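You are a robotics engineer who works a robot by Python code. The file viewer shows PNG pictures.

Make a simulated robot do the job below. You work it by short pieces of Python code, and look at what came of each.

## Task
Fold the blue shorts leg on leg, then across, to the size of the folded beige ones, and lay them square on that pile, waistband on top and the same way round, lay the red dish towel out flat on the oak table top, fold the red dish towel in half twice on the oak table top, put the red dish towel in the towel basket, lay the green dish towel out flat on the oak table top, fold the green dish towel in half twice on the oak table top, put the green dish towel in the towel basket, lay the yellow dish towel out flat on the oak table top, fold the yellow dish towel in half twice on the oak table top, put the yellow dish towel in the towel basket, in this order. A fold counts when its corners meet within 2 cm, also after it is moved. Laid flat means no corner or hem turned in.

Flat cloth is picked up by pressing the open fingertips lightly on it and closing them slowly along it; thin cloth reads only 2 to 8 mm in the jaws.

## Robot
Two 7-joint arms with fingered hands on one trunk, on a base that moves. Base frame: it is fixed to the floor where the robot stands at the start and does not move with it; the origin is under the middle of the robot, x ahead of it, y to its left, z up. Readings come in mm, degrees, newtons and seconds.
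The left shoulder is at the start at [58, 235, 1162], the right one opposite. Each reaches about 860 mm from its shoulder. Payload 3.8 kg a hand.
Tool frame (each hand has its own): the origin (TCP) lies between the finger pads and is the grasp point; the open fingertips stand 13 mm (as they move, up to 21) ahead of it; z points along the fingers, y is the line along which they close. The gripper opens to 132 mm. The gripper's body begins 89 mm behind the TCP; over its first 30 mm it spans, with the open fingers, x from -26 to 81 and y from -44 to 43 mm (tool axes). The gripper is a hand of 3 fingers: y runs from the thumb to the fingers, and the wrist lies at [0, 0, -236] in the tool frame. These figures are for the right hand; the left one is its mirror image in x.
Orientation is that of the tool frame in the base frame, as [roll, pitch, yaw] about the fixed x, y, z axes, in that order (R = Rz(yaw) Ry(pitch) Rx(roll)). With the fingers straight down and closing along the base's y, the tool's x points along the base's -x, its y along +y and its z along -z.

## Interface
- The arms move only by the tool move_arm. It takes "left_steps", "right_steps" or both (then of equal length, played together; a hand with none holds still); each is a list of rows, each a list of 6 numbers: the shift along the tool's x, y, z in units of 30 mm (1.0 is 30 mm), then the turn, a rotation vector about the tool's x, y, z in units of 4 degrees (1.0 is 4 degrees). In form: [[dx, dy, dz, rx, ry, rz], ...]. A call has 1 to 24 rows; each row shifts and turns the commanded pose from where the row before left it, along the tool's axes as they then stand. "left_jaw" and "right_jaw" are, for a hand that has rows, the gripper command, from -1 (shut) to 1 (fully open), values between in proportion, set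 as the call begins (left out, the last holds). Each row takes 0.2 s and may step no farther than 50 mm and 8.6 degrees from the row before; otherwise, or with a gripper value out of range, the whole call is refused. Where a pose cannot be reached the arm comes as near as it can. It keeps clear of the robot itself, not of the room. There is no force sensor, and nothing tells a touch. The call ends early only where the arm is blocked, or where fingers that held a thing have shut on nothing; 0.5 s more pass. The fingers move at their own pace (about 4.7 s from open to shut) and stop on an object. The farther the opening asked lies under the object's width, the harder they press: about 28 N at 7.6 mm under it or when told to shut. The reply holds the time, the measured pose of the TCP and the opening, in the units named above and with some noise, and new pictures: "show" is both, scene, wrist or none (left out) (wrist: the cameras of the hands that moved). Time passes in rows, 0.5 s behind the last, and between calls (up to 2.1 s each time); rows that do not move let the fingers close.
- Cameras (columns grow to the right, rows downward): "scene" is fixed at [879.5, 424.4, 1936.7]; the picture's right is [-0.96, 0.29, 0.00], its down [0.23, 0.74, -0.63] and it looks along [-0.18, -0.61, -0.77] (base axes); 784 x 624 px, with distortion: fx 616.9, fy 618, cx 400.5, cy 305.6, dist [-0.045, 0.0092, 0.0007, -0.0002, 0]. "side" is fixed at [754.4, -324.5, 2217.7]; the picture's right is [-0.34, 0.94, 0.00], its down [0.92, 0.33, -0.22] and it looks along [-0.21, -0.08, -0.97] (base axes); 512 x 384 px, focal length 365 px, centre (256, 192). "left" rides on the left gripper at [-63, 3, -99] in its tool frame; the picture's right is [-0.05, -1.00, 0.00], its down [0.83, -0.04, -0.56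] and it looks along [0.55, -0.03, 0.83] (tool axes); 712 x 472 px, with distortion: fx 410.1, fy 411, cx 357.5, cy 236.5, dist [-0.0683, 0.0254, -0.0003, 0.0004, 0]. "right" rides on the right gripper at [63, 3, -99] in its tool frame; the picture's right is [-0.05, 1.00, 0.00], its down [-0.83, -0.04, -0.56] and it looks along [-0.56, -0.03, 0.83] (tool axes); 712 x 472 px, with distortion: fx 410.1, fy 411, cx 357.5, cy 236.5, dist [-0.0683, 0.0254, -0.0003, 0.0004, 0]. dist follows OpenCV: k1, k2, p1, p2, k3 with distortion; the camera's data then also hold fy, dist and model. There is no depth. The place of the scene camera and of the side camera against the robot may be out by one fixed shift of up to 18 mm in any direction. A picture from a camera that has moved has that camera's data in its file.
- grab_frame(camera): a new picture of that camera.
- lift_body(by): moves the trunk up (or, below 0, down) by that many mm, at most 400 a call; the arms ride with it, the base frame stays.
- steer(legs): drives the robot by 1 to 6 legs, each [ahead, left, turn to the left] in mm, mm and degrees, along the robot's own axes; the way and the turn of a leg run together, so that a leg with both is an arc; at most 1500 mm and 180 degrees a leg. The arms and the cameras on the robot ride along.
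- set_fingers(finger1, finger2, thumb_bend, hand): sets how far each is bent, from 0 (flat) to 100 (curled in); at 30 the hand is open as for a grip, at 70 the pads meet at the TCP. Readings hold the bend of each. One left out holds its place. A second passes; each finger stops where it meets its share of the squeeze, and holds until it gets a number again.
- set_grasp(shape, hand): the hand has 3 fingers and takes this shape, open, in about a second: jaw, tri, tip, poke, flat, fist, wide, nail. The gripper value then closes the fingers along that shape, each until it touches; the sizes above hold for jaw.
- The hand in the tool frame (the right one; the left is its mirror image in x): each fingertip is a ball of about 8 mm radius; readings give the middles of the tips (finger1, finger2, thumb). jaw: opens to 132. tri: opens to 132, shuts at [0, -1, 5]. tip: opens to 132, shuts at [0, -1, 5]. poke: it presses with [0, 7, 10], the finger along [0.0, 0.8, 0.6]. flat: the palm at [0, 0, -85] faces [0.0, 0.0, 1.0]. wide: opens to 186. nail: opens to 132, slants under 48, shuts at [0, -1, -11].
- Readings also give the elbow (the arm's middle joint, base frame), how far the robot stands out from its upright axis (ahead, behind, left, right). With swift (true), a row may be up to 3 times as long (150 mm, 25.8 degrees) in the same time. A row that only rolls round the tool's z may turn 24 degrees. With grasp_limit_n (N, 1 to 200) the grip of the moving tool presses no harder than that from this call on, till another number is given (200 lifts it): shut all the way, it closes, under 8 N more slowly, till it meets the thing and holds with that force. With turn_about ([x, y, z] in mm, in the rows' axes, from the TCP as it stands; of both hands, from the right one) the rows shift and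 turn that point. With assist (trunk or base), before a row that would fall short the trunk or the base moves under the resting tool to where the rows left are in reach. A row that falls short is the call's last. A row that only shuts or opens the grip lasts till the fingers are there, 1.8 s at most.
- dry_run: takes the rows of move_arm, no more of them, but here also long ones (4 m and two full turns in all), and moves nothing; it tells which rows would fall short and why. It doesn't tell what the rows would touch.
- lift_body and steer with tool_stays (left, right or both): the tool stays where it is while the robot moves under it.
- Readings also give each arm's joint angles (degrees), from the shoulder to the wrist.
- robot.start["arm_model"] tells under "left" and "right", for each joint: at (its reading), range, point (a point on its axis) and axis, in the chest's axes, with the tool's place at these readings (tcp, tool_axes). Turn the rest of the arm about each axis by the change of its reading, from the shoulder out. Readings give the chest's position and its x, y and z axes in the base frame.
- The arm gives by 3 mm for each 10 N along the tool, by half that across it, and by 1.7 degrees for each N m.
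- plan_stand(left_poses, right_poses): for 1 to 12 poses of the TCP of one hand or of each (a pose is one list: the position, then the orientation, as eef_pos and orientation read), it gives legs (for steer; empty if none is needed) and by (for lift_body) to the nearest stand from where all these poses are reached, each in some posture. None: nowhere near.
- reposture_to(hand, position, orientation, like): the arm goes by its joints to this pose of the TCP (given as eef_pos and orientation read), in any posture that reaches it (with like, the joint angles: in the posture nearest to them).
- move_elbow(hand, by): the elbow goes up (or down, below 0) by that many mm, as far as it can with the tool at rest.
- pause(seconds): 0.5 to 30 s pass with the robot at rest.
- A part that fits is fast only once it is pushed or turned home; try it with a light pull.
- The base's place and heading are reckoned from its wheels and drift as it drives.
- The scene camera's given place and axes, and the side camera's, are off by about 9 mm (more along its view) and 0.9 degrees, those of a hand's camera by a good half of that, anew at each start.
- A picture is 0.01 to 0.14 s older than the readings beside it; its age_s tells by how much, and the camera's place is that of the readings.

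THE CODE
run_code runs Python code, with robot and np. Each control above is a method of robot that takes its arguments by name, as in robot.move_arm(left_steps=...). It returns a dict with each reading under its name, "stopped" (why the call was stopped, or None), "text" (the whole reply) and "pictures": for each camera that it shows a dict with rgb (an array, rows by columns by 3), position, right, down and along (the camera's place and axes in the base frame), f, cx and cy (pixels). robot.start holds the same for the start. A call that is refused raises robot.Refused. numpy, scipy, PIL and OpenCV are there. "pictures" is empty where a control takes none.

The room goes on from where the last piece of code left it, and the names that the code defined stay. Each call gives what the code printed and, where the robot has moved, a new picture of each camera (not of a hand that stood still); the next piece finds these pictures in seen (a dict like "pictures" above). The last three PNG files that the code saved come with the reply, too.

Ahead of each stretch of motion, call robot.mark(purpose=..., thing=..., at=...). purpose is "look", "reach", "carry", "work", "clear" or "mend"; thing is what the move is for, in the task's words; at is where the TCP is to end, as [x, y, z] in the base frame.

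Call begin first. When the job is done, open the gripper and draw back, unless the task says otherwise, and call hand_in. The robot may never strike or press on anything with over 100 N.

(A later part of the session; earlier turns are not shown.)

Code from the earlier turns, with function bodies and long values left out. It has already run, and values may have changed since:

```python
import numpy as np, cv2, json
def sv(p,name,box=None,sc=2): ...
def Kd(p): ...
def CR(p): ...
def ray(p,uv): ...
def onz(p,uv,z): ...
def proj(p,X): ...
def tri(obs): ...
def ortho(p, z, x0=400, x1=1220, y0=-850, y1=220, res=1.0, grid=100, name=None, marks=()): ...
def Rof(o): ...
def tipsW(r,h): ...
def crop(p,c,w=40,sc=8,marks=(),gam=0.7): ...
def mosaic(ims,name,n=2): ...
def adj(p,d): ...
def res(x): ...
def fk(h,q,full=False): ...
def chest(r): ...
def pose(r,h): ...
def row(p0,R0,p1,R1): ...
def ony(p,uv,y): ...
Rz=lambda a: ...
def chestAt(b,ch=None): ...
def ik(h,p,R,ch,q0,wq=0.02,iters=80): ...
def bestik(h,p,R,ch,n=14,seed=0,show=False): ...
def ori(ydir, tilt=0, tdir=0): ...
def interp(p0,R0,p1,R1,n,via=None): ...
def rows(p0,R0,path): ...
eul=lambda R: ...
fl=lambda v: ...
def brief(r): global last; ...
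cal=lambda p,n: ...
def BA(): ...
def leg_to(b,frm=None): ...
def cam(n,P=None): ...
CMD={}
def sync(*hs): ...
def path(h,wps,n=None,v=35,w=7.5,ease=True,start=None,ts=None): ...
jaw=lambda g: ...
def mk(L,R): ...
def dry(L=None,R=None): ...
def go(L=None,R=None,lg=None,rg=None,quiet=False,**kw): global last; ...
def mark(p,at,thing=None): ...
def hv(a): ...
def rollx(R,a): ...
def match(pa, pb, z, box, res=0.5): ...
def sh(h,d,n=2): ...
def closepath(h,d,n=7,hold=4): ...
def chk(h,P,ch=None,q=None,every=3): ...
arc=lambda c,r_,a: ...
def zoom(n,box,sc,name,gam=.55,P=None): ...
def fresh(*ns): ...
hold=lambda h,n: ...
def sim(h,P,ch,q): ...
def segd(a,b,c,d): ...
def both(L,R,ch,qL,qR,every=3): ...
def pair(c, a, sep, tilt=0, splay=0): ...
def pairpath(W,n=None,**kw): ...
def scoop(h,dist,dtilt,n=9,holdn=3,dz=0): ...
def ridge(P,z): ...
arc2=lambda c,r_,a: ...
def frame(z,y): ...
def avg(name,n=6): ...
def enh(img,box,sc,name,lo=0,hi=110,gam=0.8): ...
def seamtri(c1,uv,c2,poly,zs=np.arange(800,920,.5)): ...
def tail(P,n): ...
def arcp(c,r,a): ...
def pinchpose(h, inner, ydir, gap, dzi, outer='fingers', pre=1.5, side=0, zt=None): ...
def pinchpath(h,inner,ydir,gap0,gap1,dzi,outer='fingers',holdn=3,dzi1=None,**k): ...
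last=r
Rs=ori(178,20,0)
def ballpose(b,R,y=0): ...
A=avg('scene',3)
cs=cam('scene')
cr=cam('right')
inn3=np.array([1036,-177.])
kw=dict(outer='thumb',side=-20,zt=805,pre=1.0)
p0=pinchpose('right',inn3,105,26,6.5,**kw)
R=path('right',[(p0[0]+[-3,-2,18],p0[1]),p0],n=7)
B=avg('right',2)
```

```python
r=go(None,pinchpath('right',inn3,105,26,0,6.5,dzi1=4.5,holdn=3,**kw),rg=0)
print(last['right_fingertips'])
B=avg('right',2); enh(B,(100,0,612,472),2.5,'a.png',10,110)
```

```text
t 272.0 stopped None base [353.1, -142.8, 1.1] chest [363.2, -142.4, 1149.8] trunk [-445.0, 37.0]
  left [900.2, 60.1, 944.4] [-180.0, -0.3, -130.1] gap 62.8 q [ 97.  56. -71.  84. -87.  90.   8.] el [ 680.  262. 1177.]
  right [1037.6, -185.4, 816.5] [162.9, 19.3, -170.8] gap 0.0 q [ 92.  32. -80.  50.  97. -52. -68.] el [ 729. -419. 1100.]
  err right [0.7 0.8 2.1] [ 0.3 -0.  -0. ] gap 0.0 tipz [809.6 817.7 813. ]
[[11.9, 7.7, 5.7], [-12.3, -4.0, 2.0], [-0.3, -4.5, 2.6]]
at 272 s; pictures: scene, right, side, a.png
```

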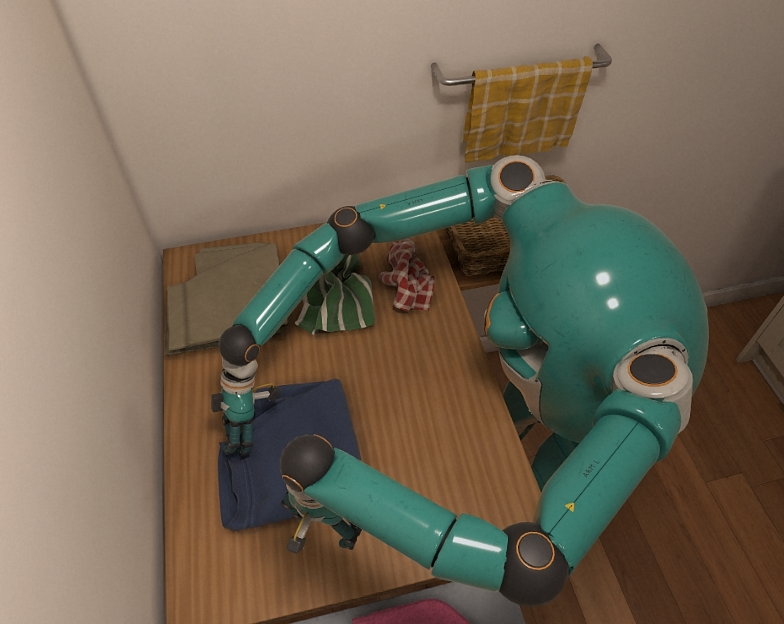

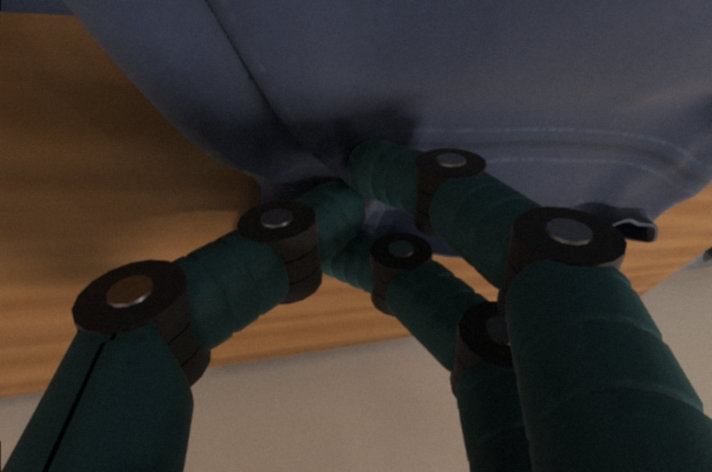

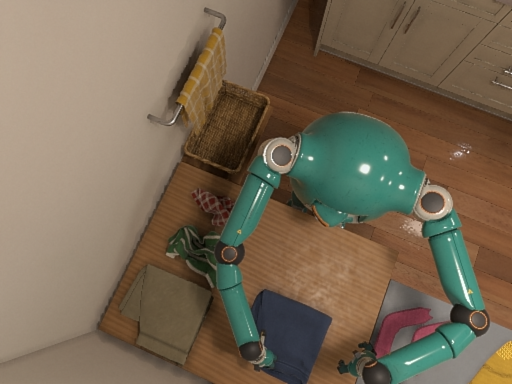

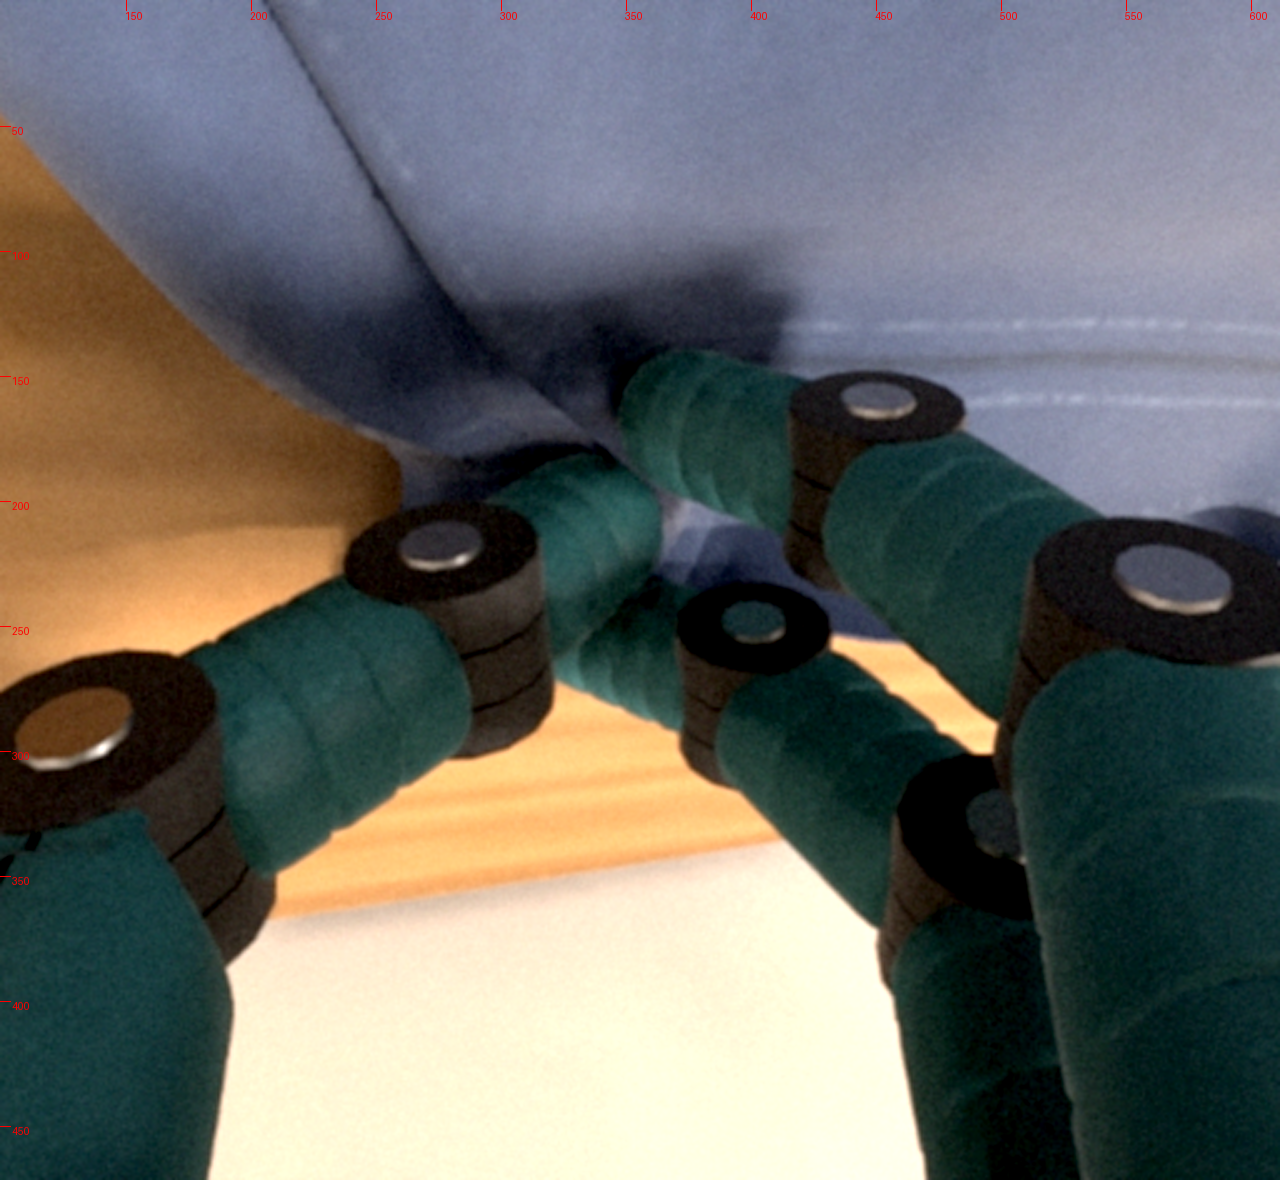

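```python
p,Rr=CMD['right']
r=go(None,path('right',[(p+[0,-3,25],Rr)],n=3))
print(last['right_fingertips'])
B=avg('right',2); enh(B,(100,0,612,472),2.5,'a.png',10,110)
A=avg('scene',3); enh(A,(200,400,300,540),9,'b.png',10,120)
```

```text
t 273.4 stopped None base [353.1, -142.8, 1.1] chest [363.4, -142.5, 1149.8] trunk [-445.0, 37.0]
  left [900.4, 60.1, 944.8] [-180.0, -0.3, -130.1] gap 62.8 q [ 97.  56. -71.  84. -87.  90.   8.] el [ 680.  262. 1177.]
  right [1037.2, -189.9, 839.4] [163.2, 19.3, -170.7] gap 0.0 q [ 94.  34. -79.  53.  96. -54. -66.] el [ 729. -429. 1113.]
  err right [ 0.3 -0.7 -0. ] [ 0.  -0.1 -0. ] gap 0.0 tipz [832.4 840.1 835.9]
[[11.9, 7.7, 5.7], [-11.7, -4.9, 2.0], [-0.3, -4.5, 2.6]]
at 273 s; pictures: scene, right, side, a.png, b.png
```

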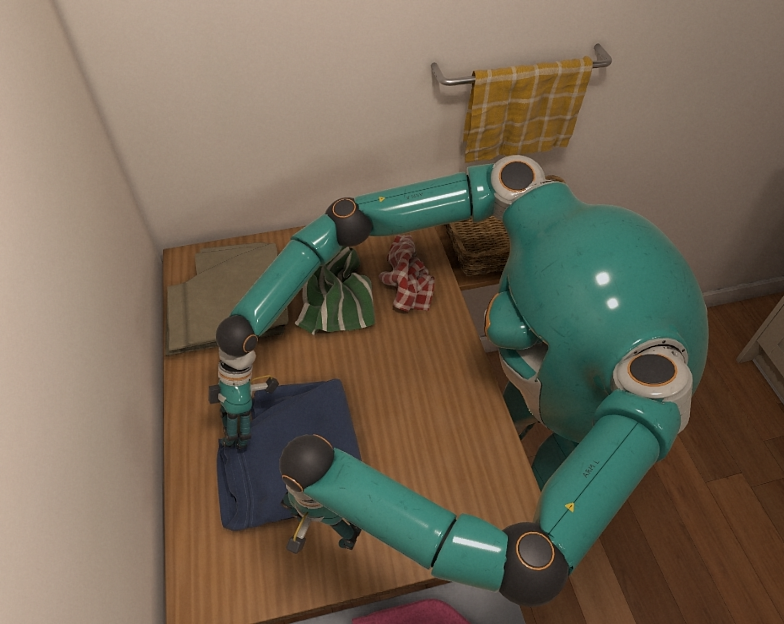

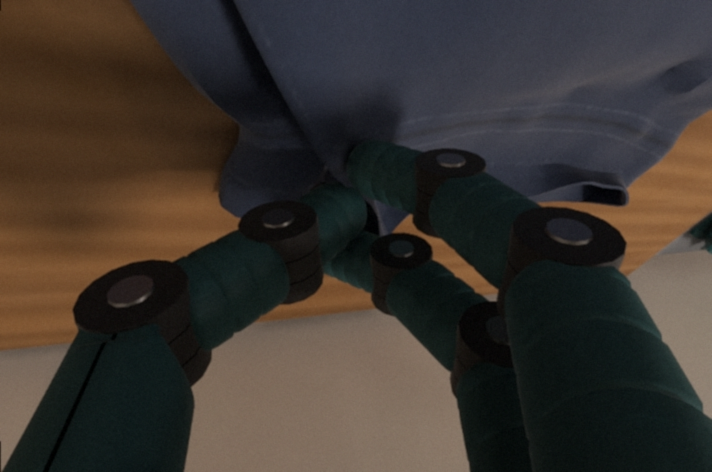

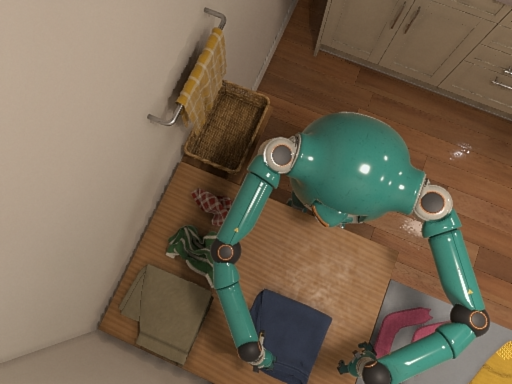

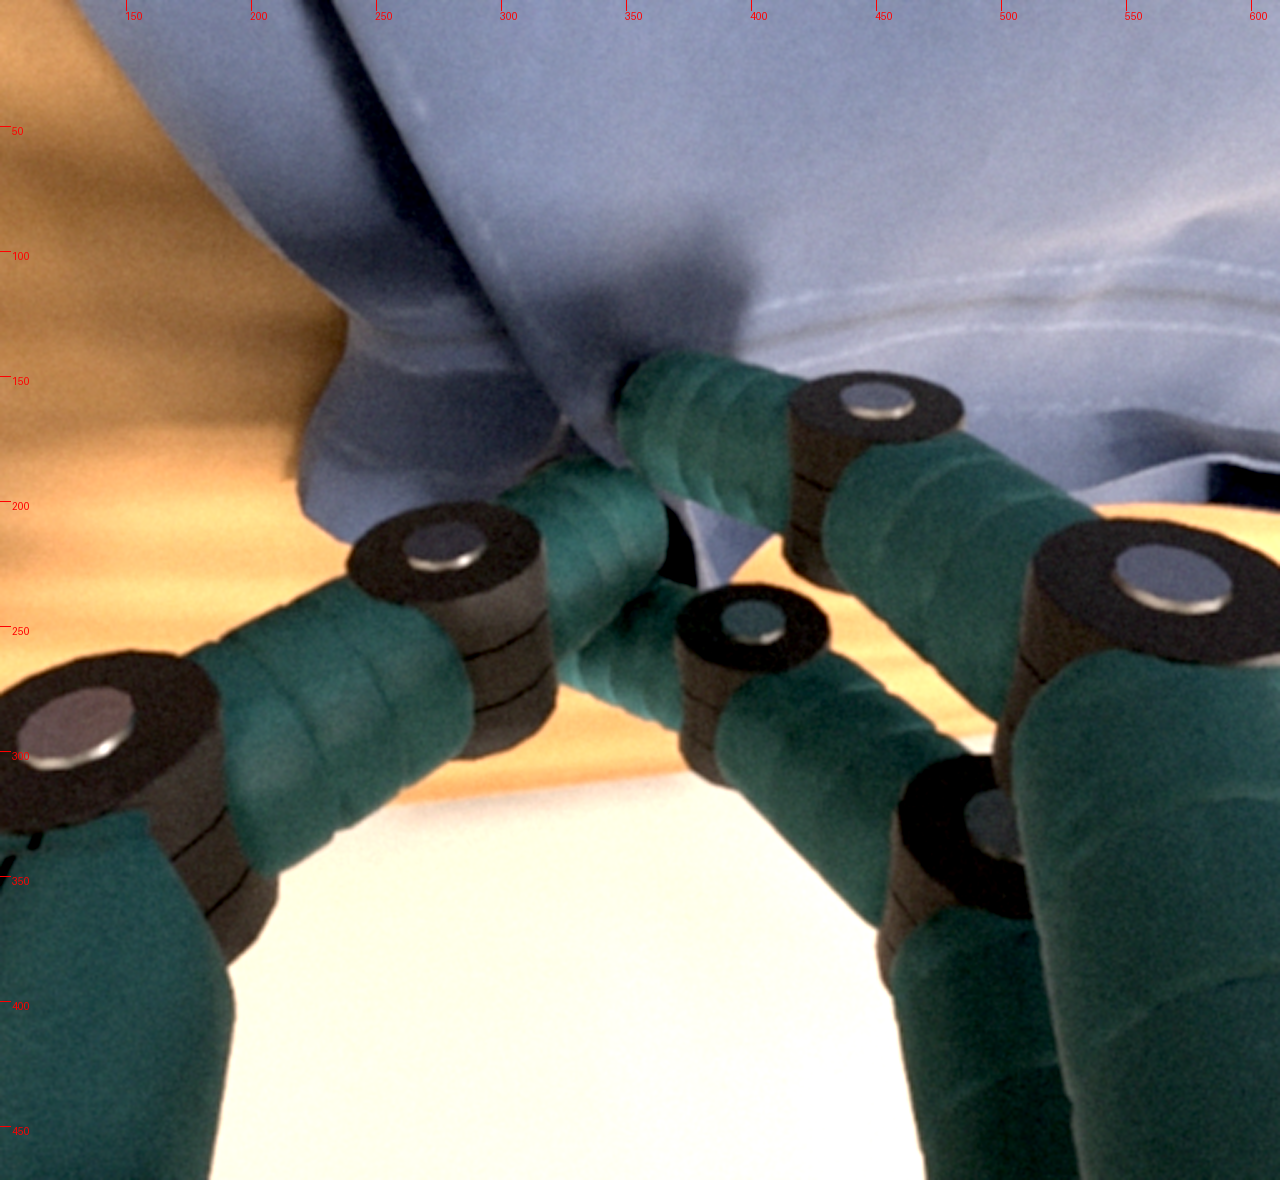

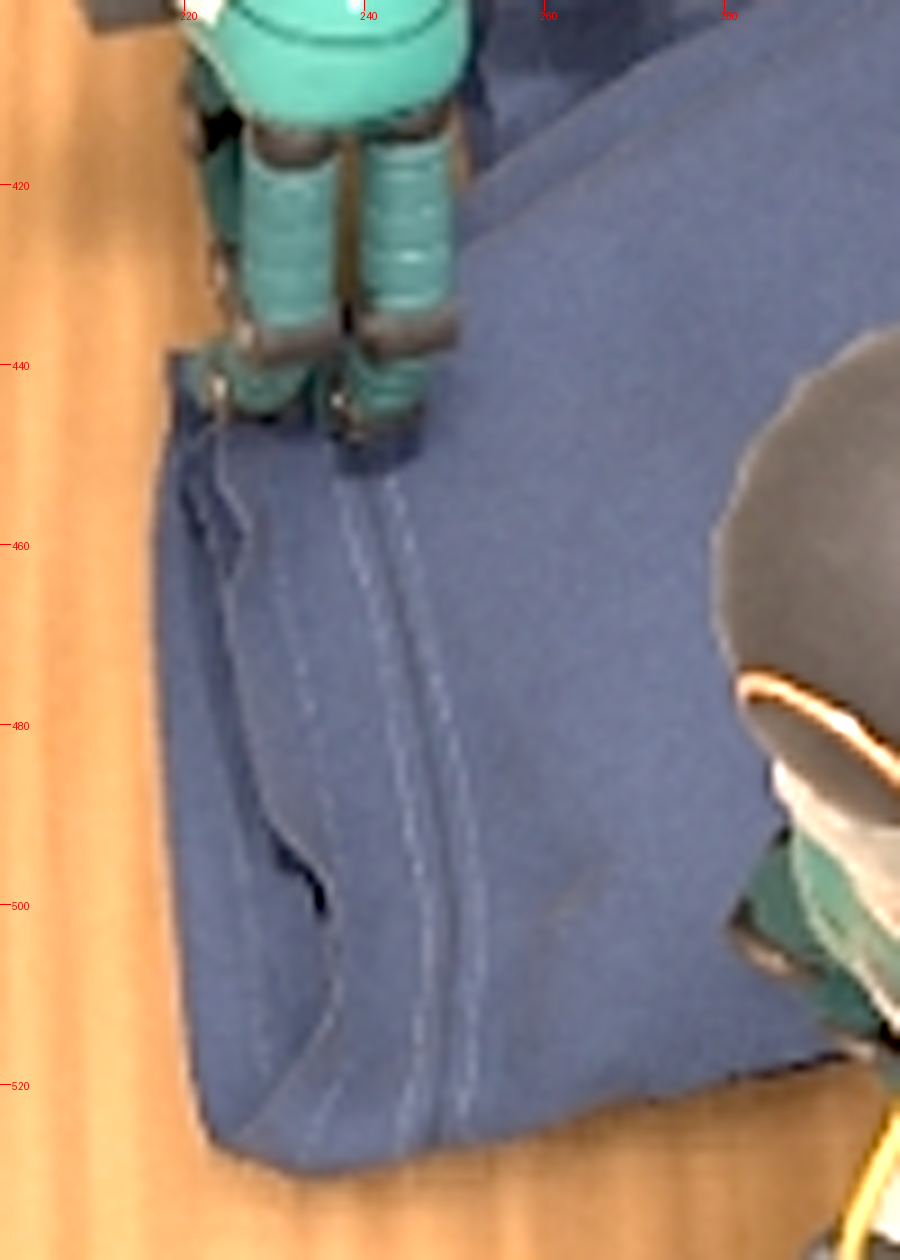

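```python
cs=cam('scene'); cr=cam('right')
print('F corner',tri([(cr,(221,203)),(cs,(218,439))]), [np.round(onz(cr,(221,203),z)) for z in (802,812,822)])
print('F junction',[np.round(onz(cr,(239,127),z)) for z in (802,812,822)])
print('shadow',np.round(onz(cr,(216,192),798)),np.round(onz(cr,(222,120),798)))
B=avg('right',6); enh(B,(190,90,400,260),7,'a.png',5,70)
```

```text
F corner (array([1063. , -219.1,  802.7]), [2.725015572904026, 2.725015572904079]) [array([1066., -221.,  802.]), array([1056., -221.,  812.]), array([1046., -222.,  822.])]
F junction [array([1034., -214.,  802.]), array([1027., -215.,  812.]), array([1019., -216.,  822.])]
shadow [1065. -222.  798.] [1034. -219.  798.]
at 273 s; pictures: a.png
```

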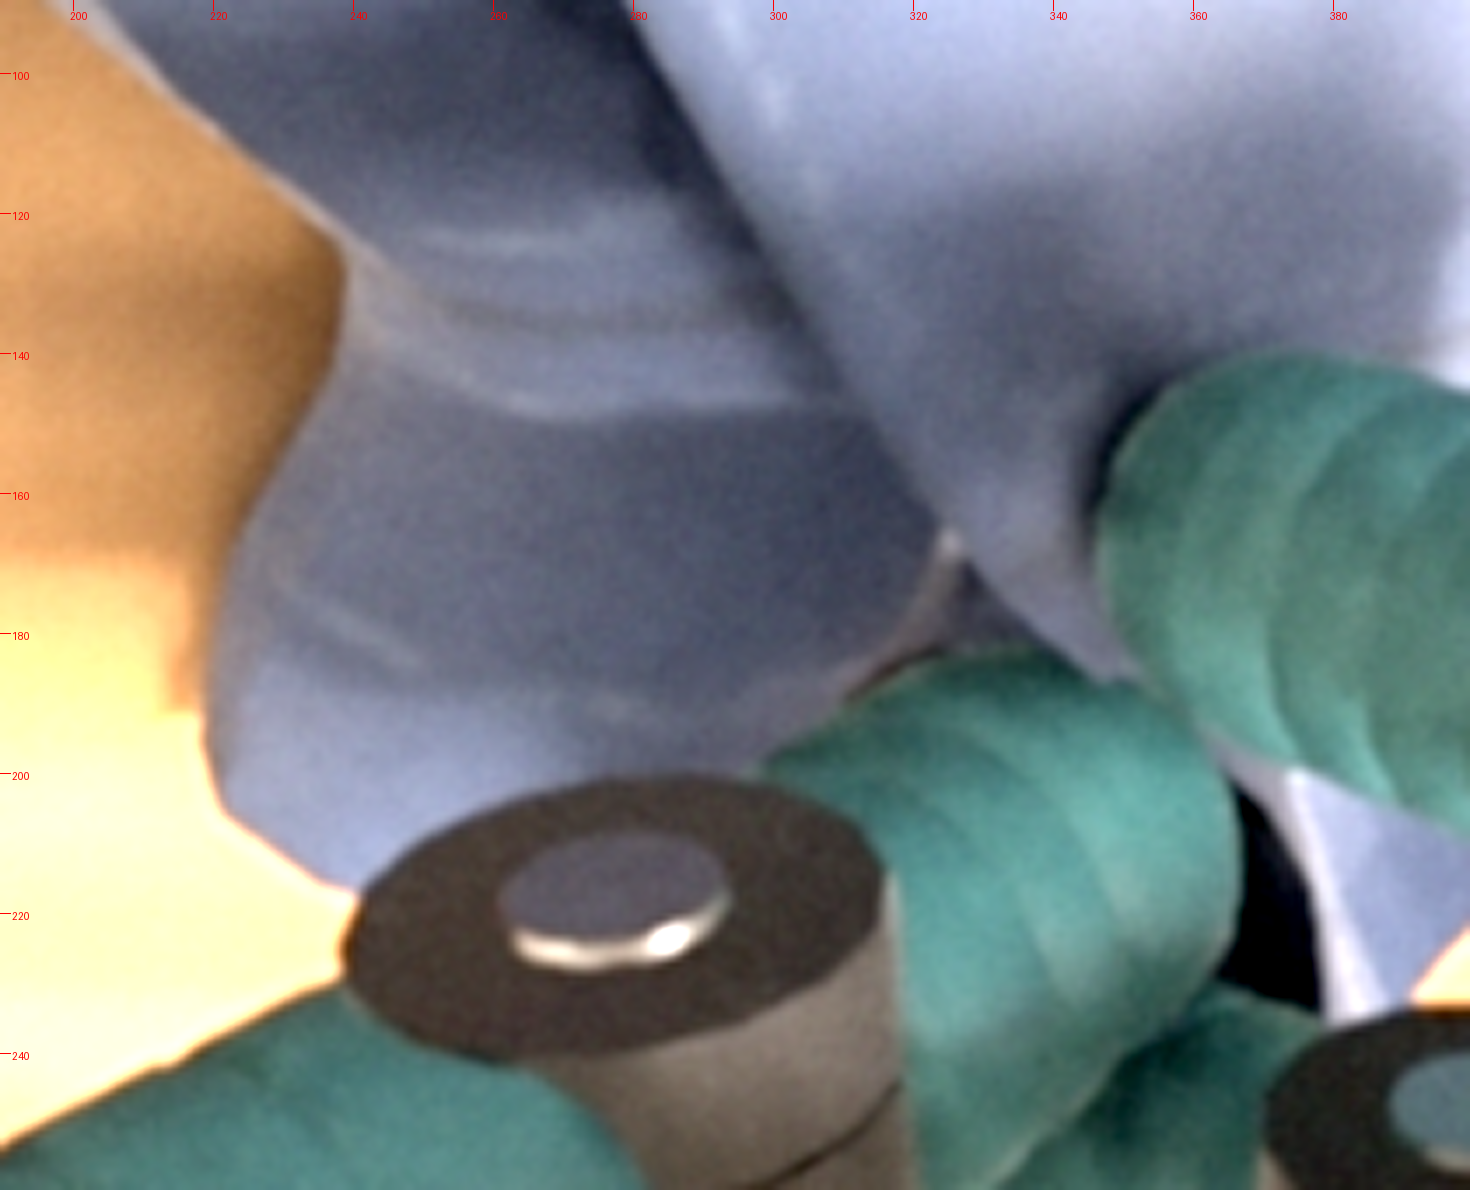

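```python
r=go(None,path('right',[(np.array([1040,-205,865.]),Rr),(np.array([1043,-220,845.]),Rr)],n=7))
print(last['right_fingertips'])
B=avg('right',2); enh(B,(100,0,612,472),2.5,'a.png',10,110)
A=avg('scene',3); enh(A,(200,400,300,540),9,'b.png',10,120)
```

```text
t 275.2 stopped None base [353.1, -142.8, 1.1] chest [363.4, -142.5, 1149.8] trunk [-445.0, 37.0]
  left [900.4, 60.0, 944.6] [-180.0, -0.3, -130.1] gap 62.8 q [ 97.  56. -71.  84. -87.  90.   8.] el [ 680.  262. 1177.]
  right [1043.4, -219.9, 845.3] [163.1, 19.3, -170.7] gap 0.0 q [ 92.  37. -77.  53.  97. -55. -70.] el [ 726. -447. 1113.]
  err right [0.4 0.1 0.3] [ 0.1 -0.1  0. ] gap 0.0 tipz [838.3 846.  841.8]
[[11.9, 7.7, 5.7], [-11.7, -4.9, 2.0], [-0.3, -4.5, 2.6]]
at 277 s; pictures: scene, right, side, a.png, b.png
```

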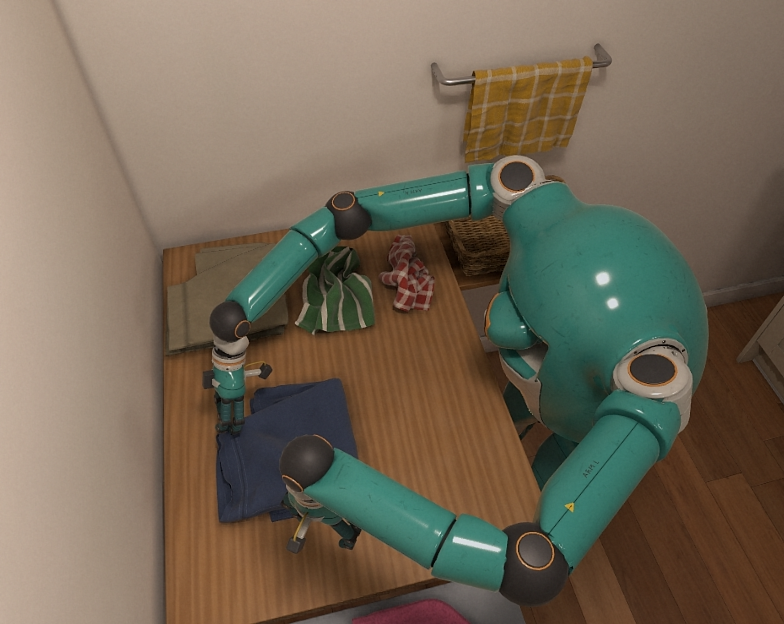

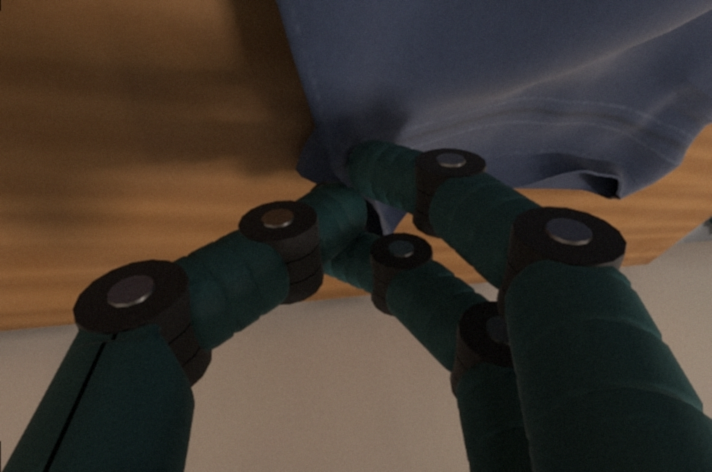

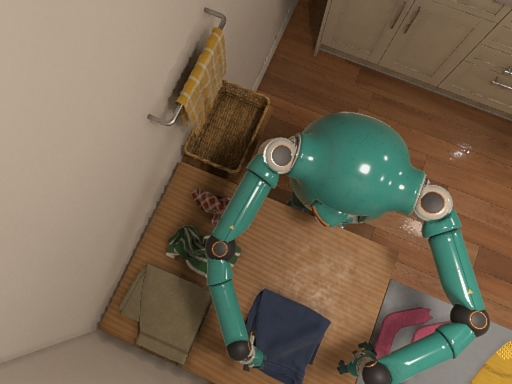

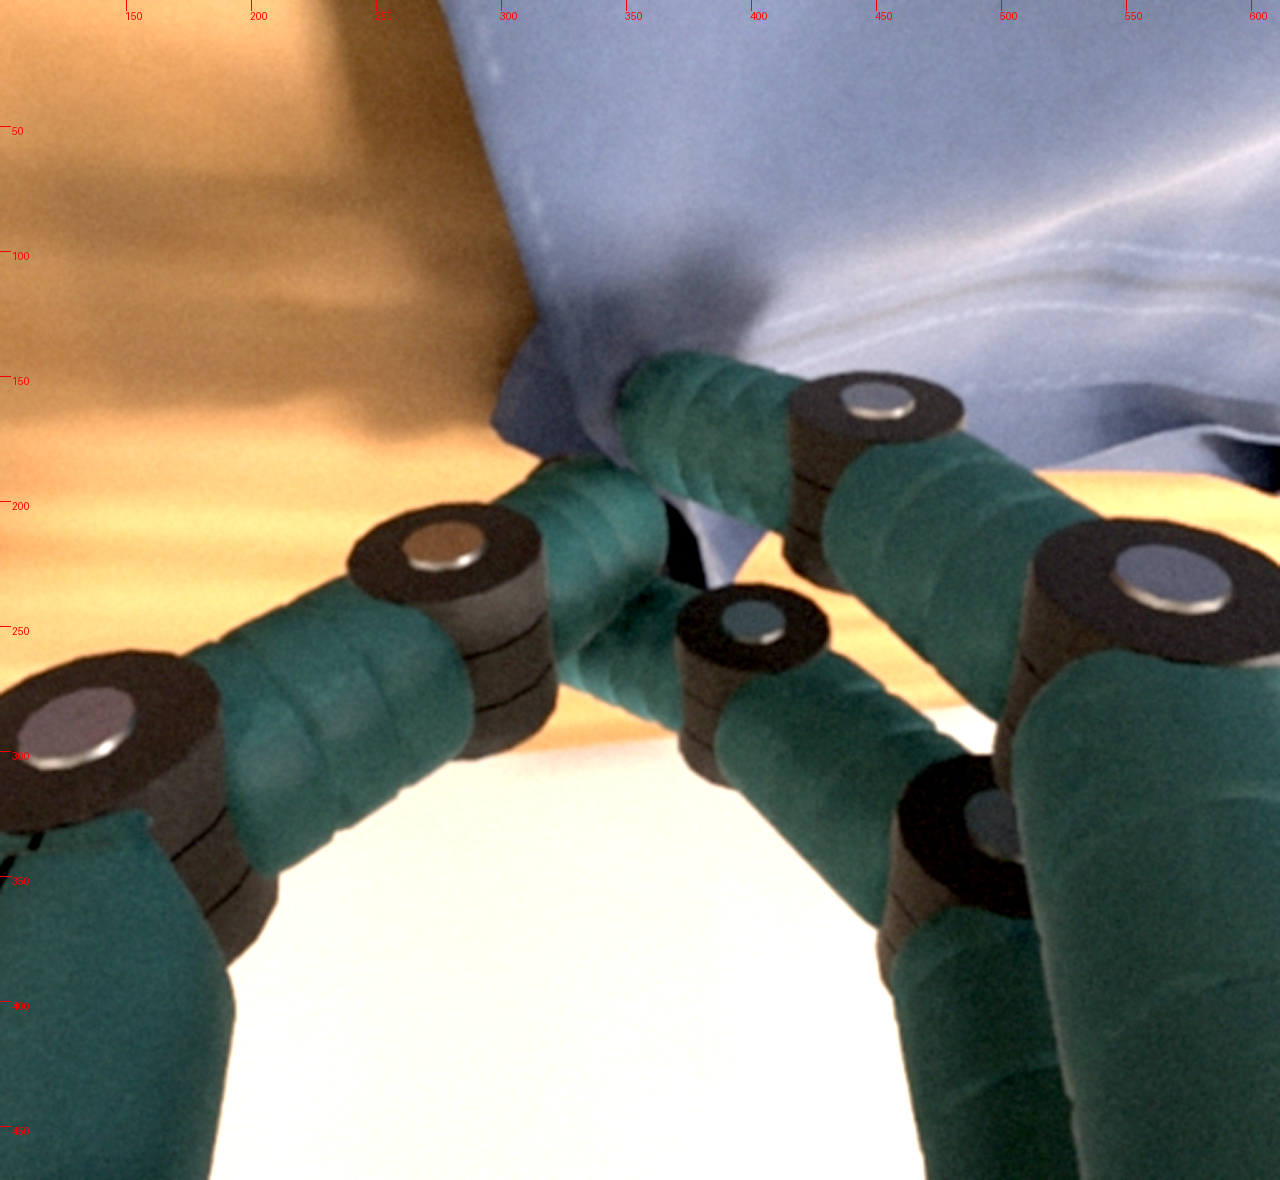

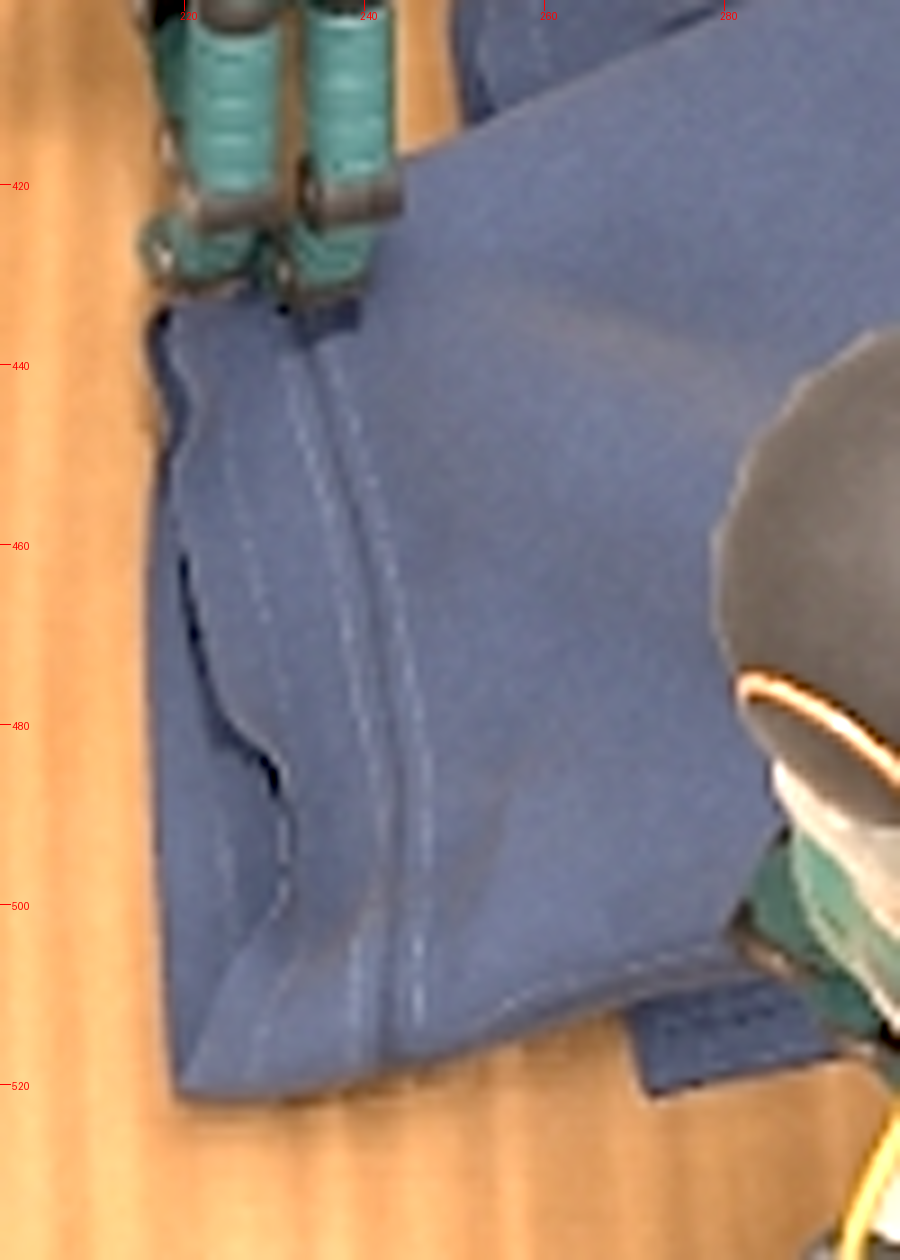

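```python
cs=cam('scene'); cr=cam('right')
print('F corner',np.round(onz(cr,(296,168),802)),' F junc',np.round(onz(cr,(315,128),803)))
print('N corner',tri([(cr,(385,235)),(cs,(218.5,434))]))
print(tipsW(last,'right'))
```

```text
F corner [1062. -224.  802.]  F junc [1044. -219.  803.]
N corner (array([1053.4, -204.1,  843.1]), [0.6288128353754117, 0.6288128353754335])
[[1031.9 -212.6  838.3]
 [1056.  -222.   846. ]
 [1045.5 -223.2  841.8]]
at 277 s; pictures: none, as the robot has not moved
```

```python
r=go(None,path('right',[(np.array([1046,-223,820.]),ori(105,20,15))],n=4),quiet=True)
mark('clear',[900,-260,920])
R=hold('right',3)+path('right',[(np.array([1048,-232,835.]),ori(105,20,15)),(np.array([1000,-260,890.]),ori(125,12,15)),(np.array([900,-290,925.]),ori(150,0,0))],n=10)
r=go(None,R,rg=62)
B=avg('right',3); enh(B,(100,100,612,472),2.5,'a.png',10,110)
A=avg('scene',3); enh(A,(200,370,380,540),8,'b.png',10,120)
C=avg('left',3); enh(C,(250,0,712,472),3,'c.png',10,120)
```

```text
err right [1.1 0.4 1.2] [0.1 0.1 0.1] gap 0.0 tipz [811.8 823.3 818.8]
t 282.4 stopped None base [353.1, -142.8, 1.1] chest [363.0, -142.7, 1150.6] trunk [-445.0, 37.0]
  left [900.3, 59.9, 944.4] [-180.0, -0.3, -130.1] gap 62.8 q [ 97.  56. -71.  84. -87.  90.   8.] el [ 680.  262. 1178.]
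  right [900.9, -290.8, 924.7] [180.0, 0.4, -120.0] gap 62.0 q [105.  54. -86.  86.  99. -80. -96.] el [ 704. -513. 1205.]
  err right [ 0.9 -0.8 -0.3] [ 0.3 -0.2  0. ] gap 62.0 tipz [920.  919.7 920.3]
at 282 s; pictures: scene, right, side, a.png, b.png, c.png
```

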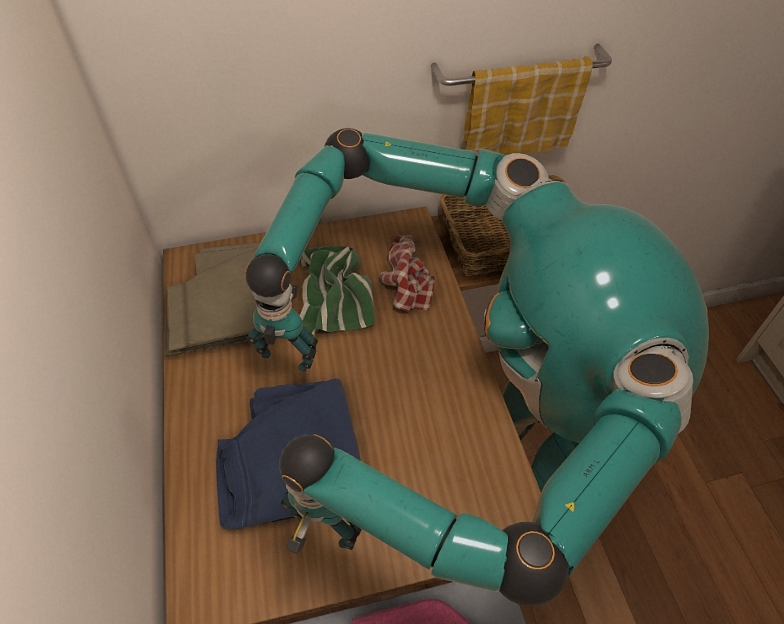

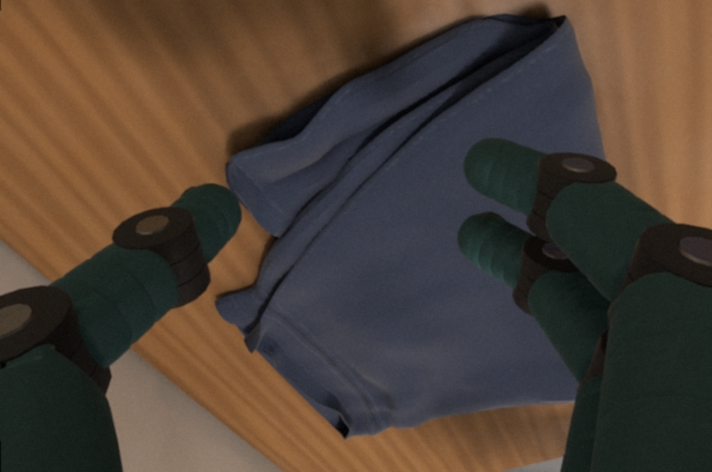

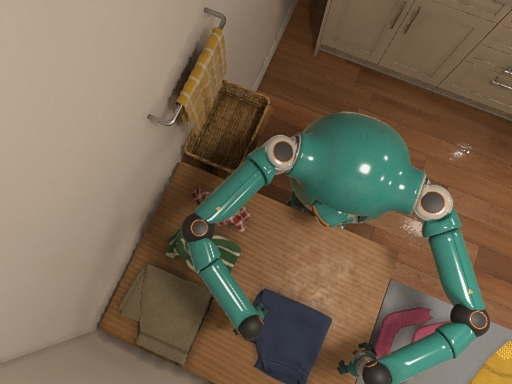

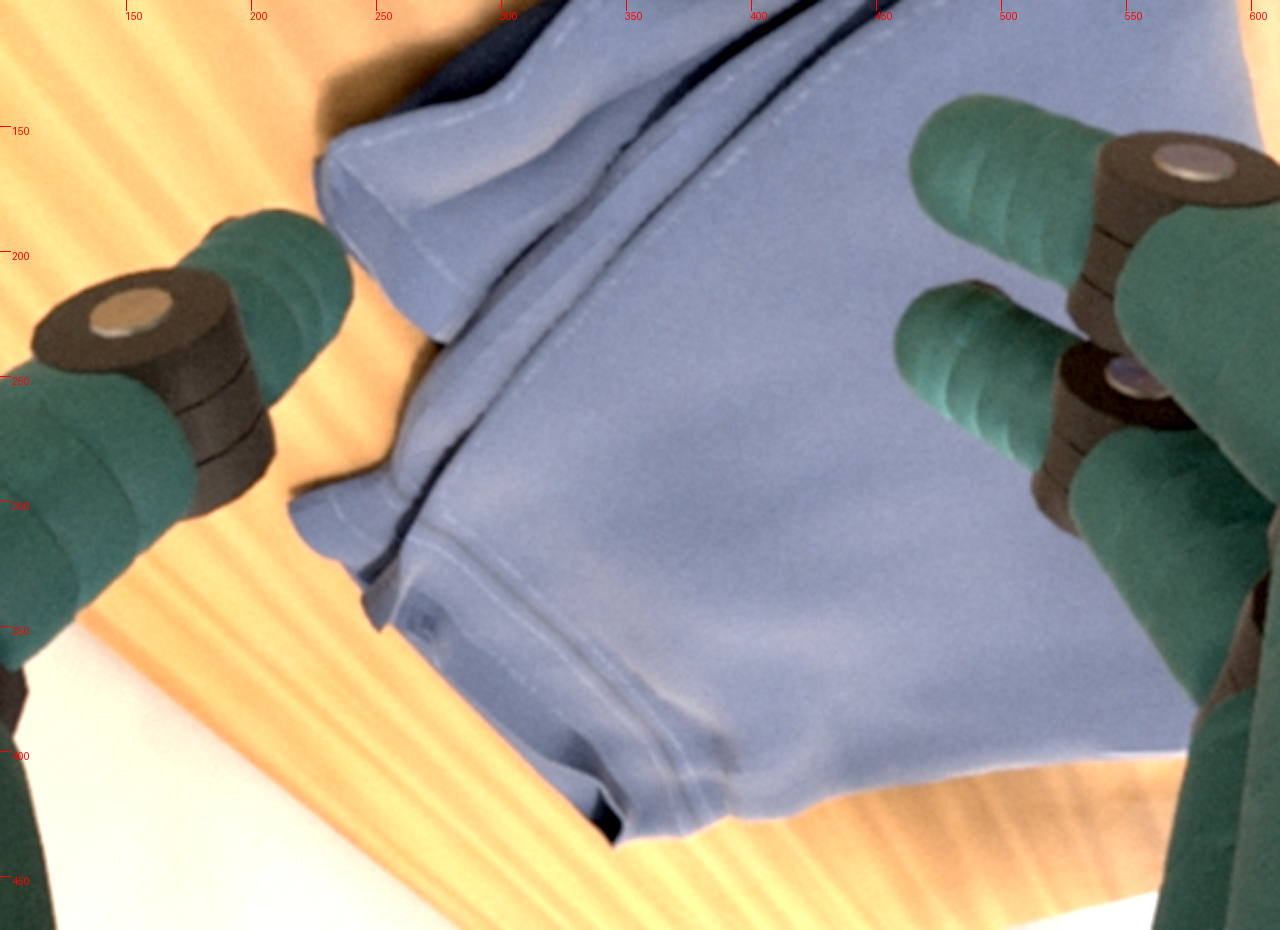

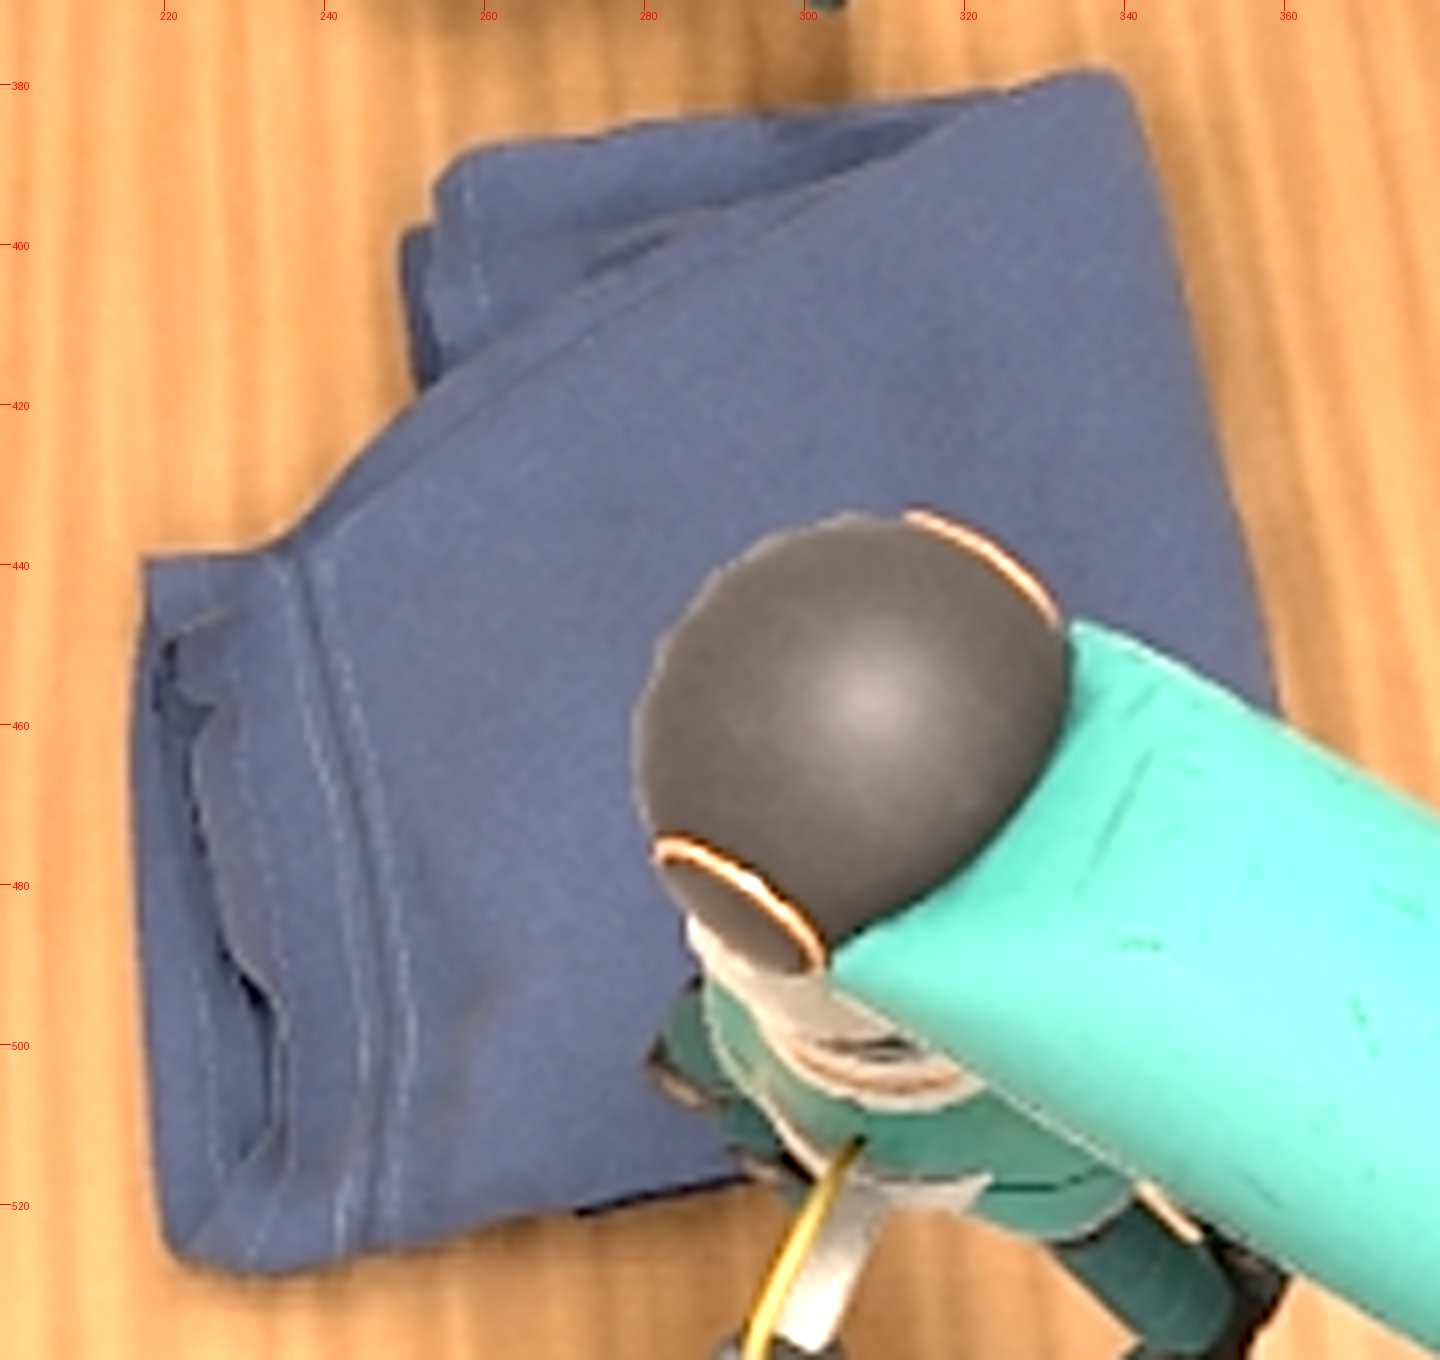

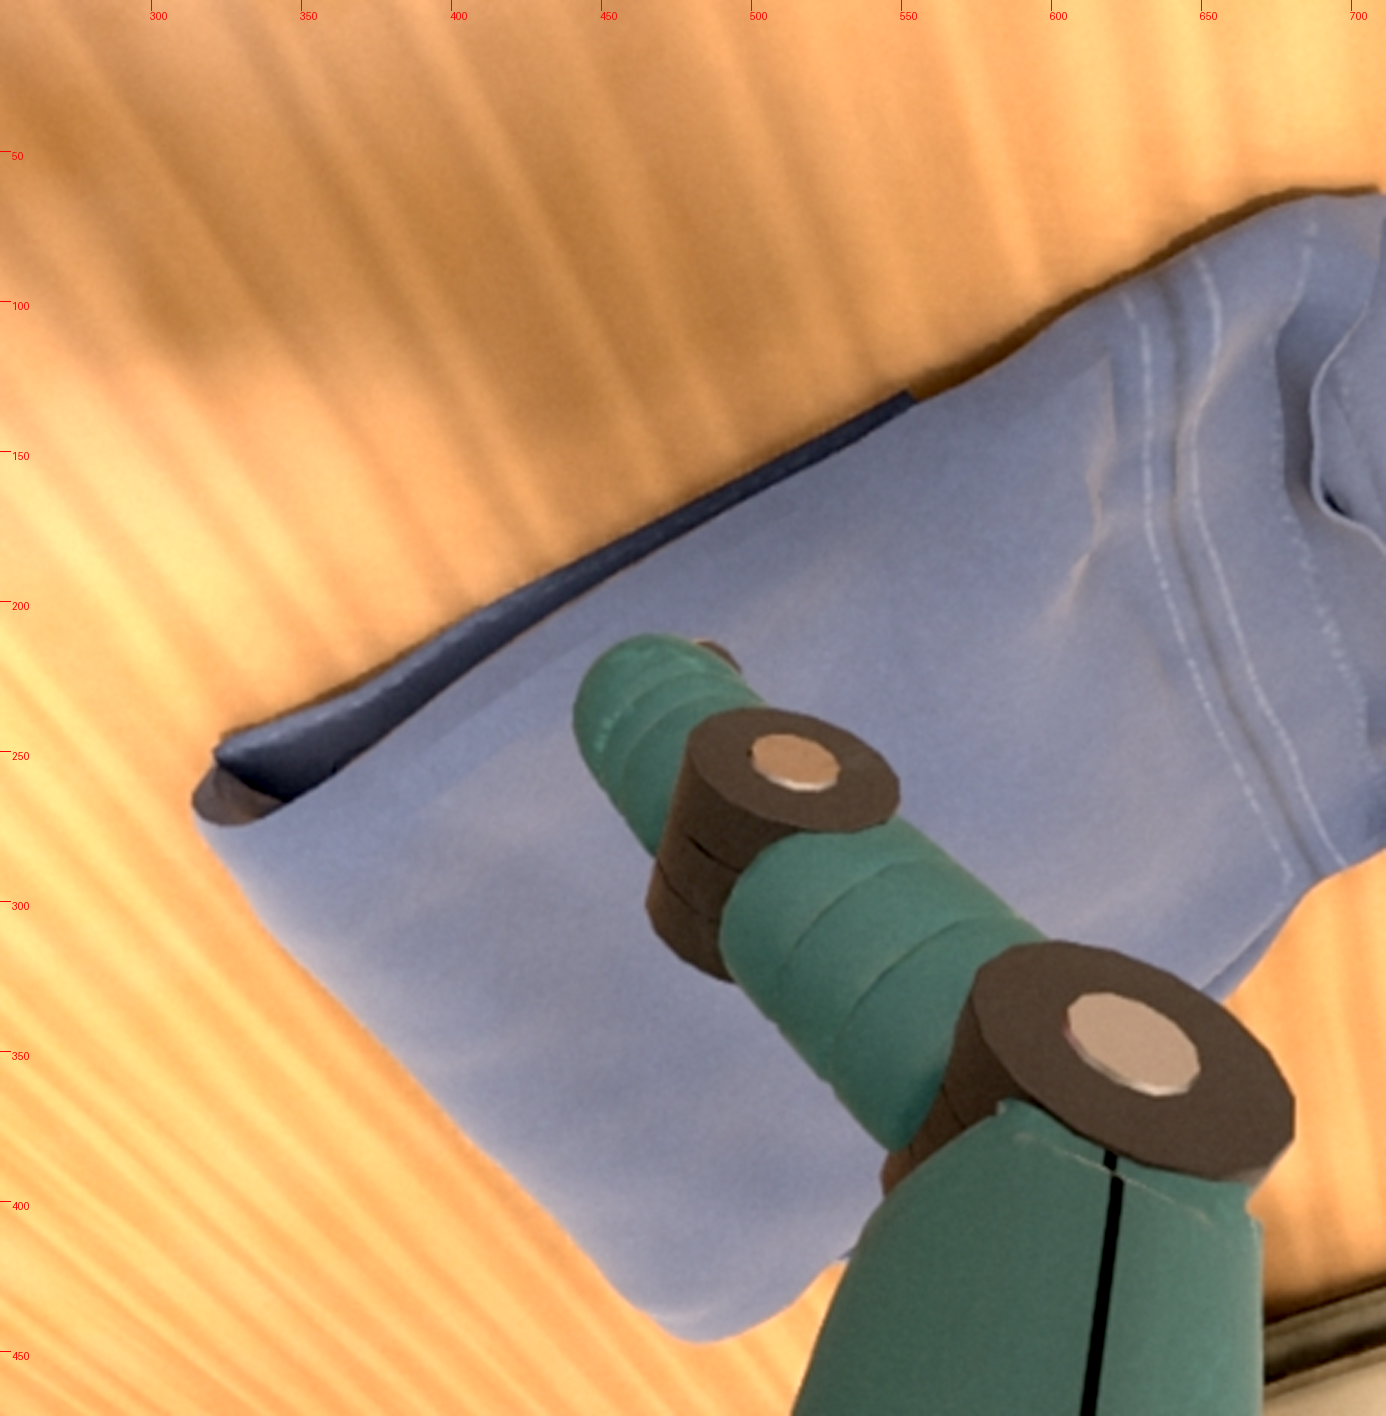

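```python
cs=cam('scene'); cr=cam('right'); sd=cam('side')
Fc=tri([(cr,(215,301)),(cs,(217.5,439))]); print('F',Fc)
for a,b in [((252,351),(219.5,455)),((245,338),(220,450)),((252,351),(220,450))]: print('N',tri([(cr,a),(cs,b)]))
print('Nj',tri([(cr,(267,308)),(cs,(236,441))]),'Fj',np.round(onz(cr,(256,286),805)))
enh(B,(200,260,330,400),10,'a.png',10,110)
S=avg('side',6); enh(S,(245,345,290,384),24,'b.png',30,130)
```

```text
F (array([1065. , -220.3,  799.6]), [2.588878085839994, 2.588878085839719])
N (array([1062.7, -176.1,  814.9]), [2.7311707635192155, 2.731170763519166])
N (array([1060.8, -187.7,  812.1]), [2.3821416478362667, 2.3821416478363204])
N (array([1058.2, -181.6,  821.5]), [1.0846464323808067, 1.0846464323811422])
Nj (array([1029.1, -200.6,  808.5]), [2.829219141590807, 2.8292191415905146]) Fj [1028. -219.  805.]
at 282 s; pictures: a.png, b.png
```

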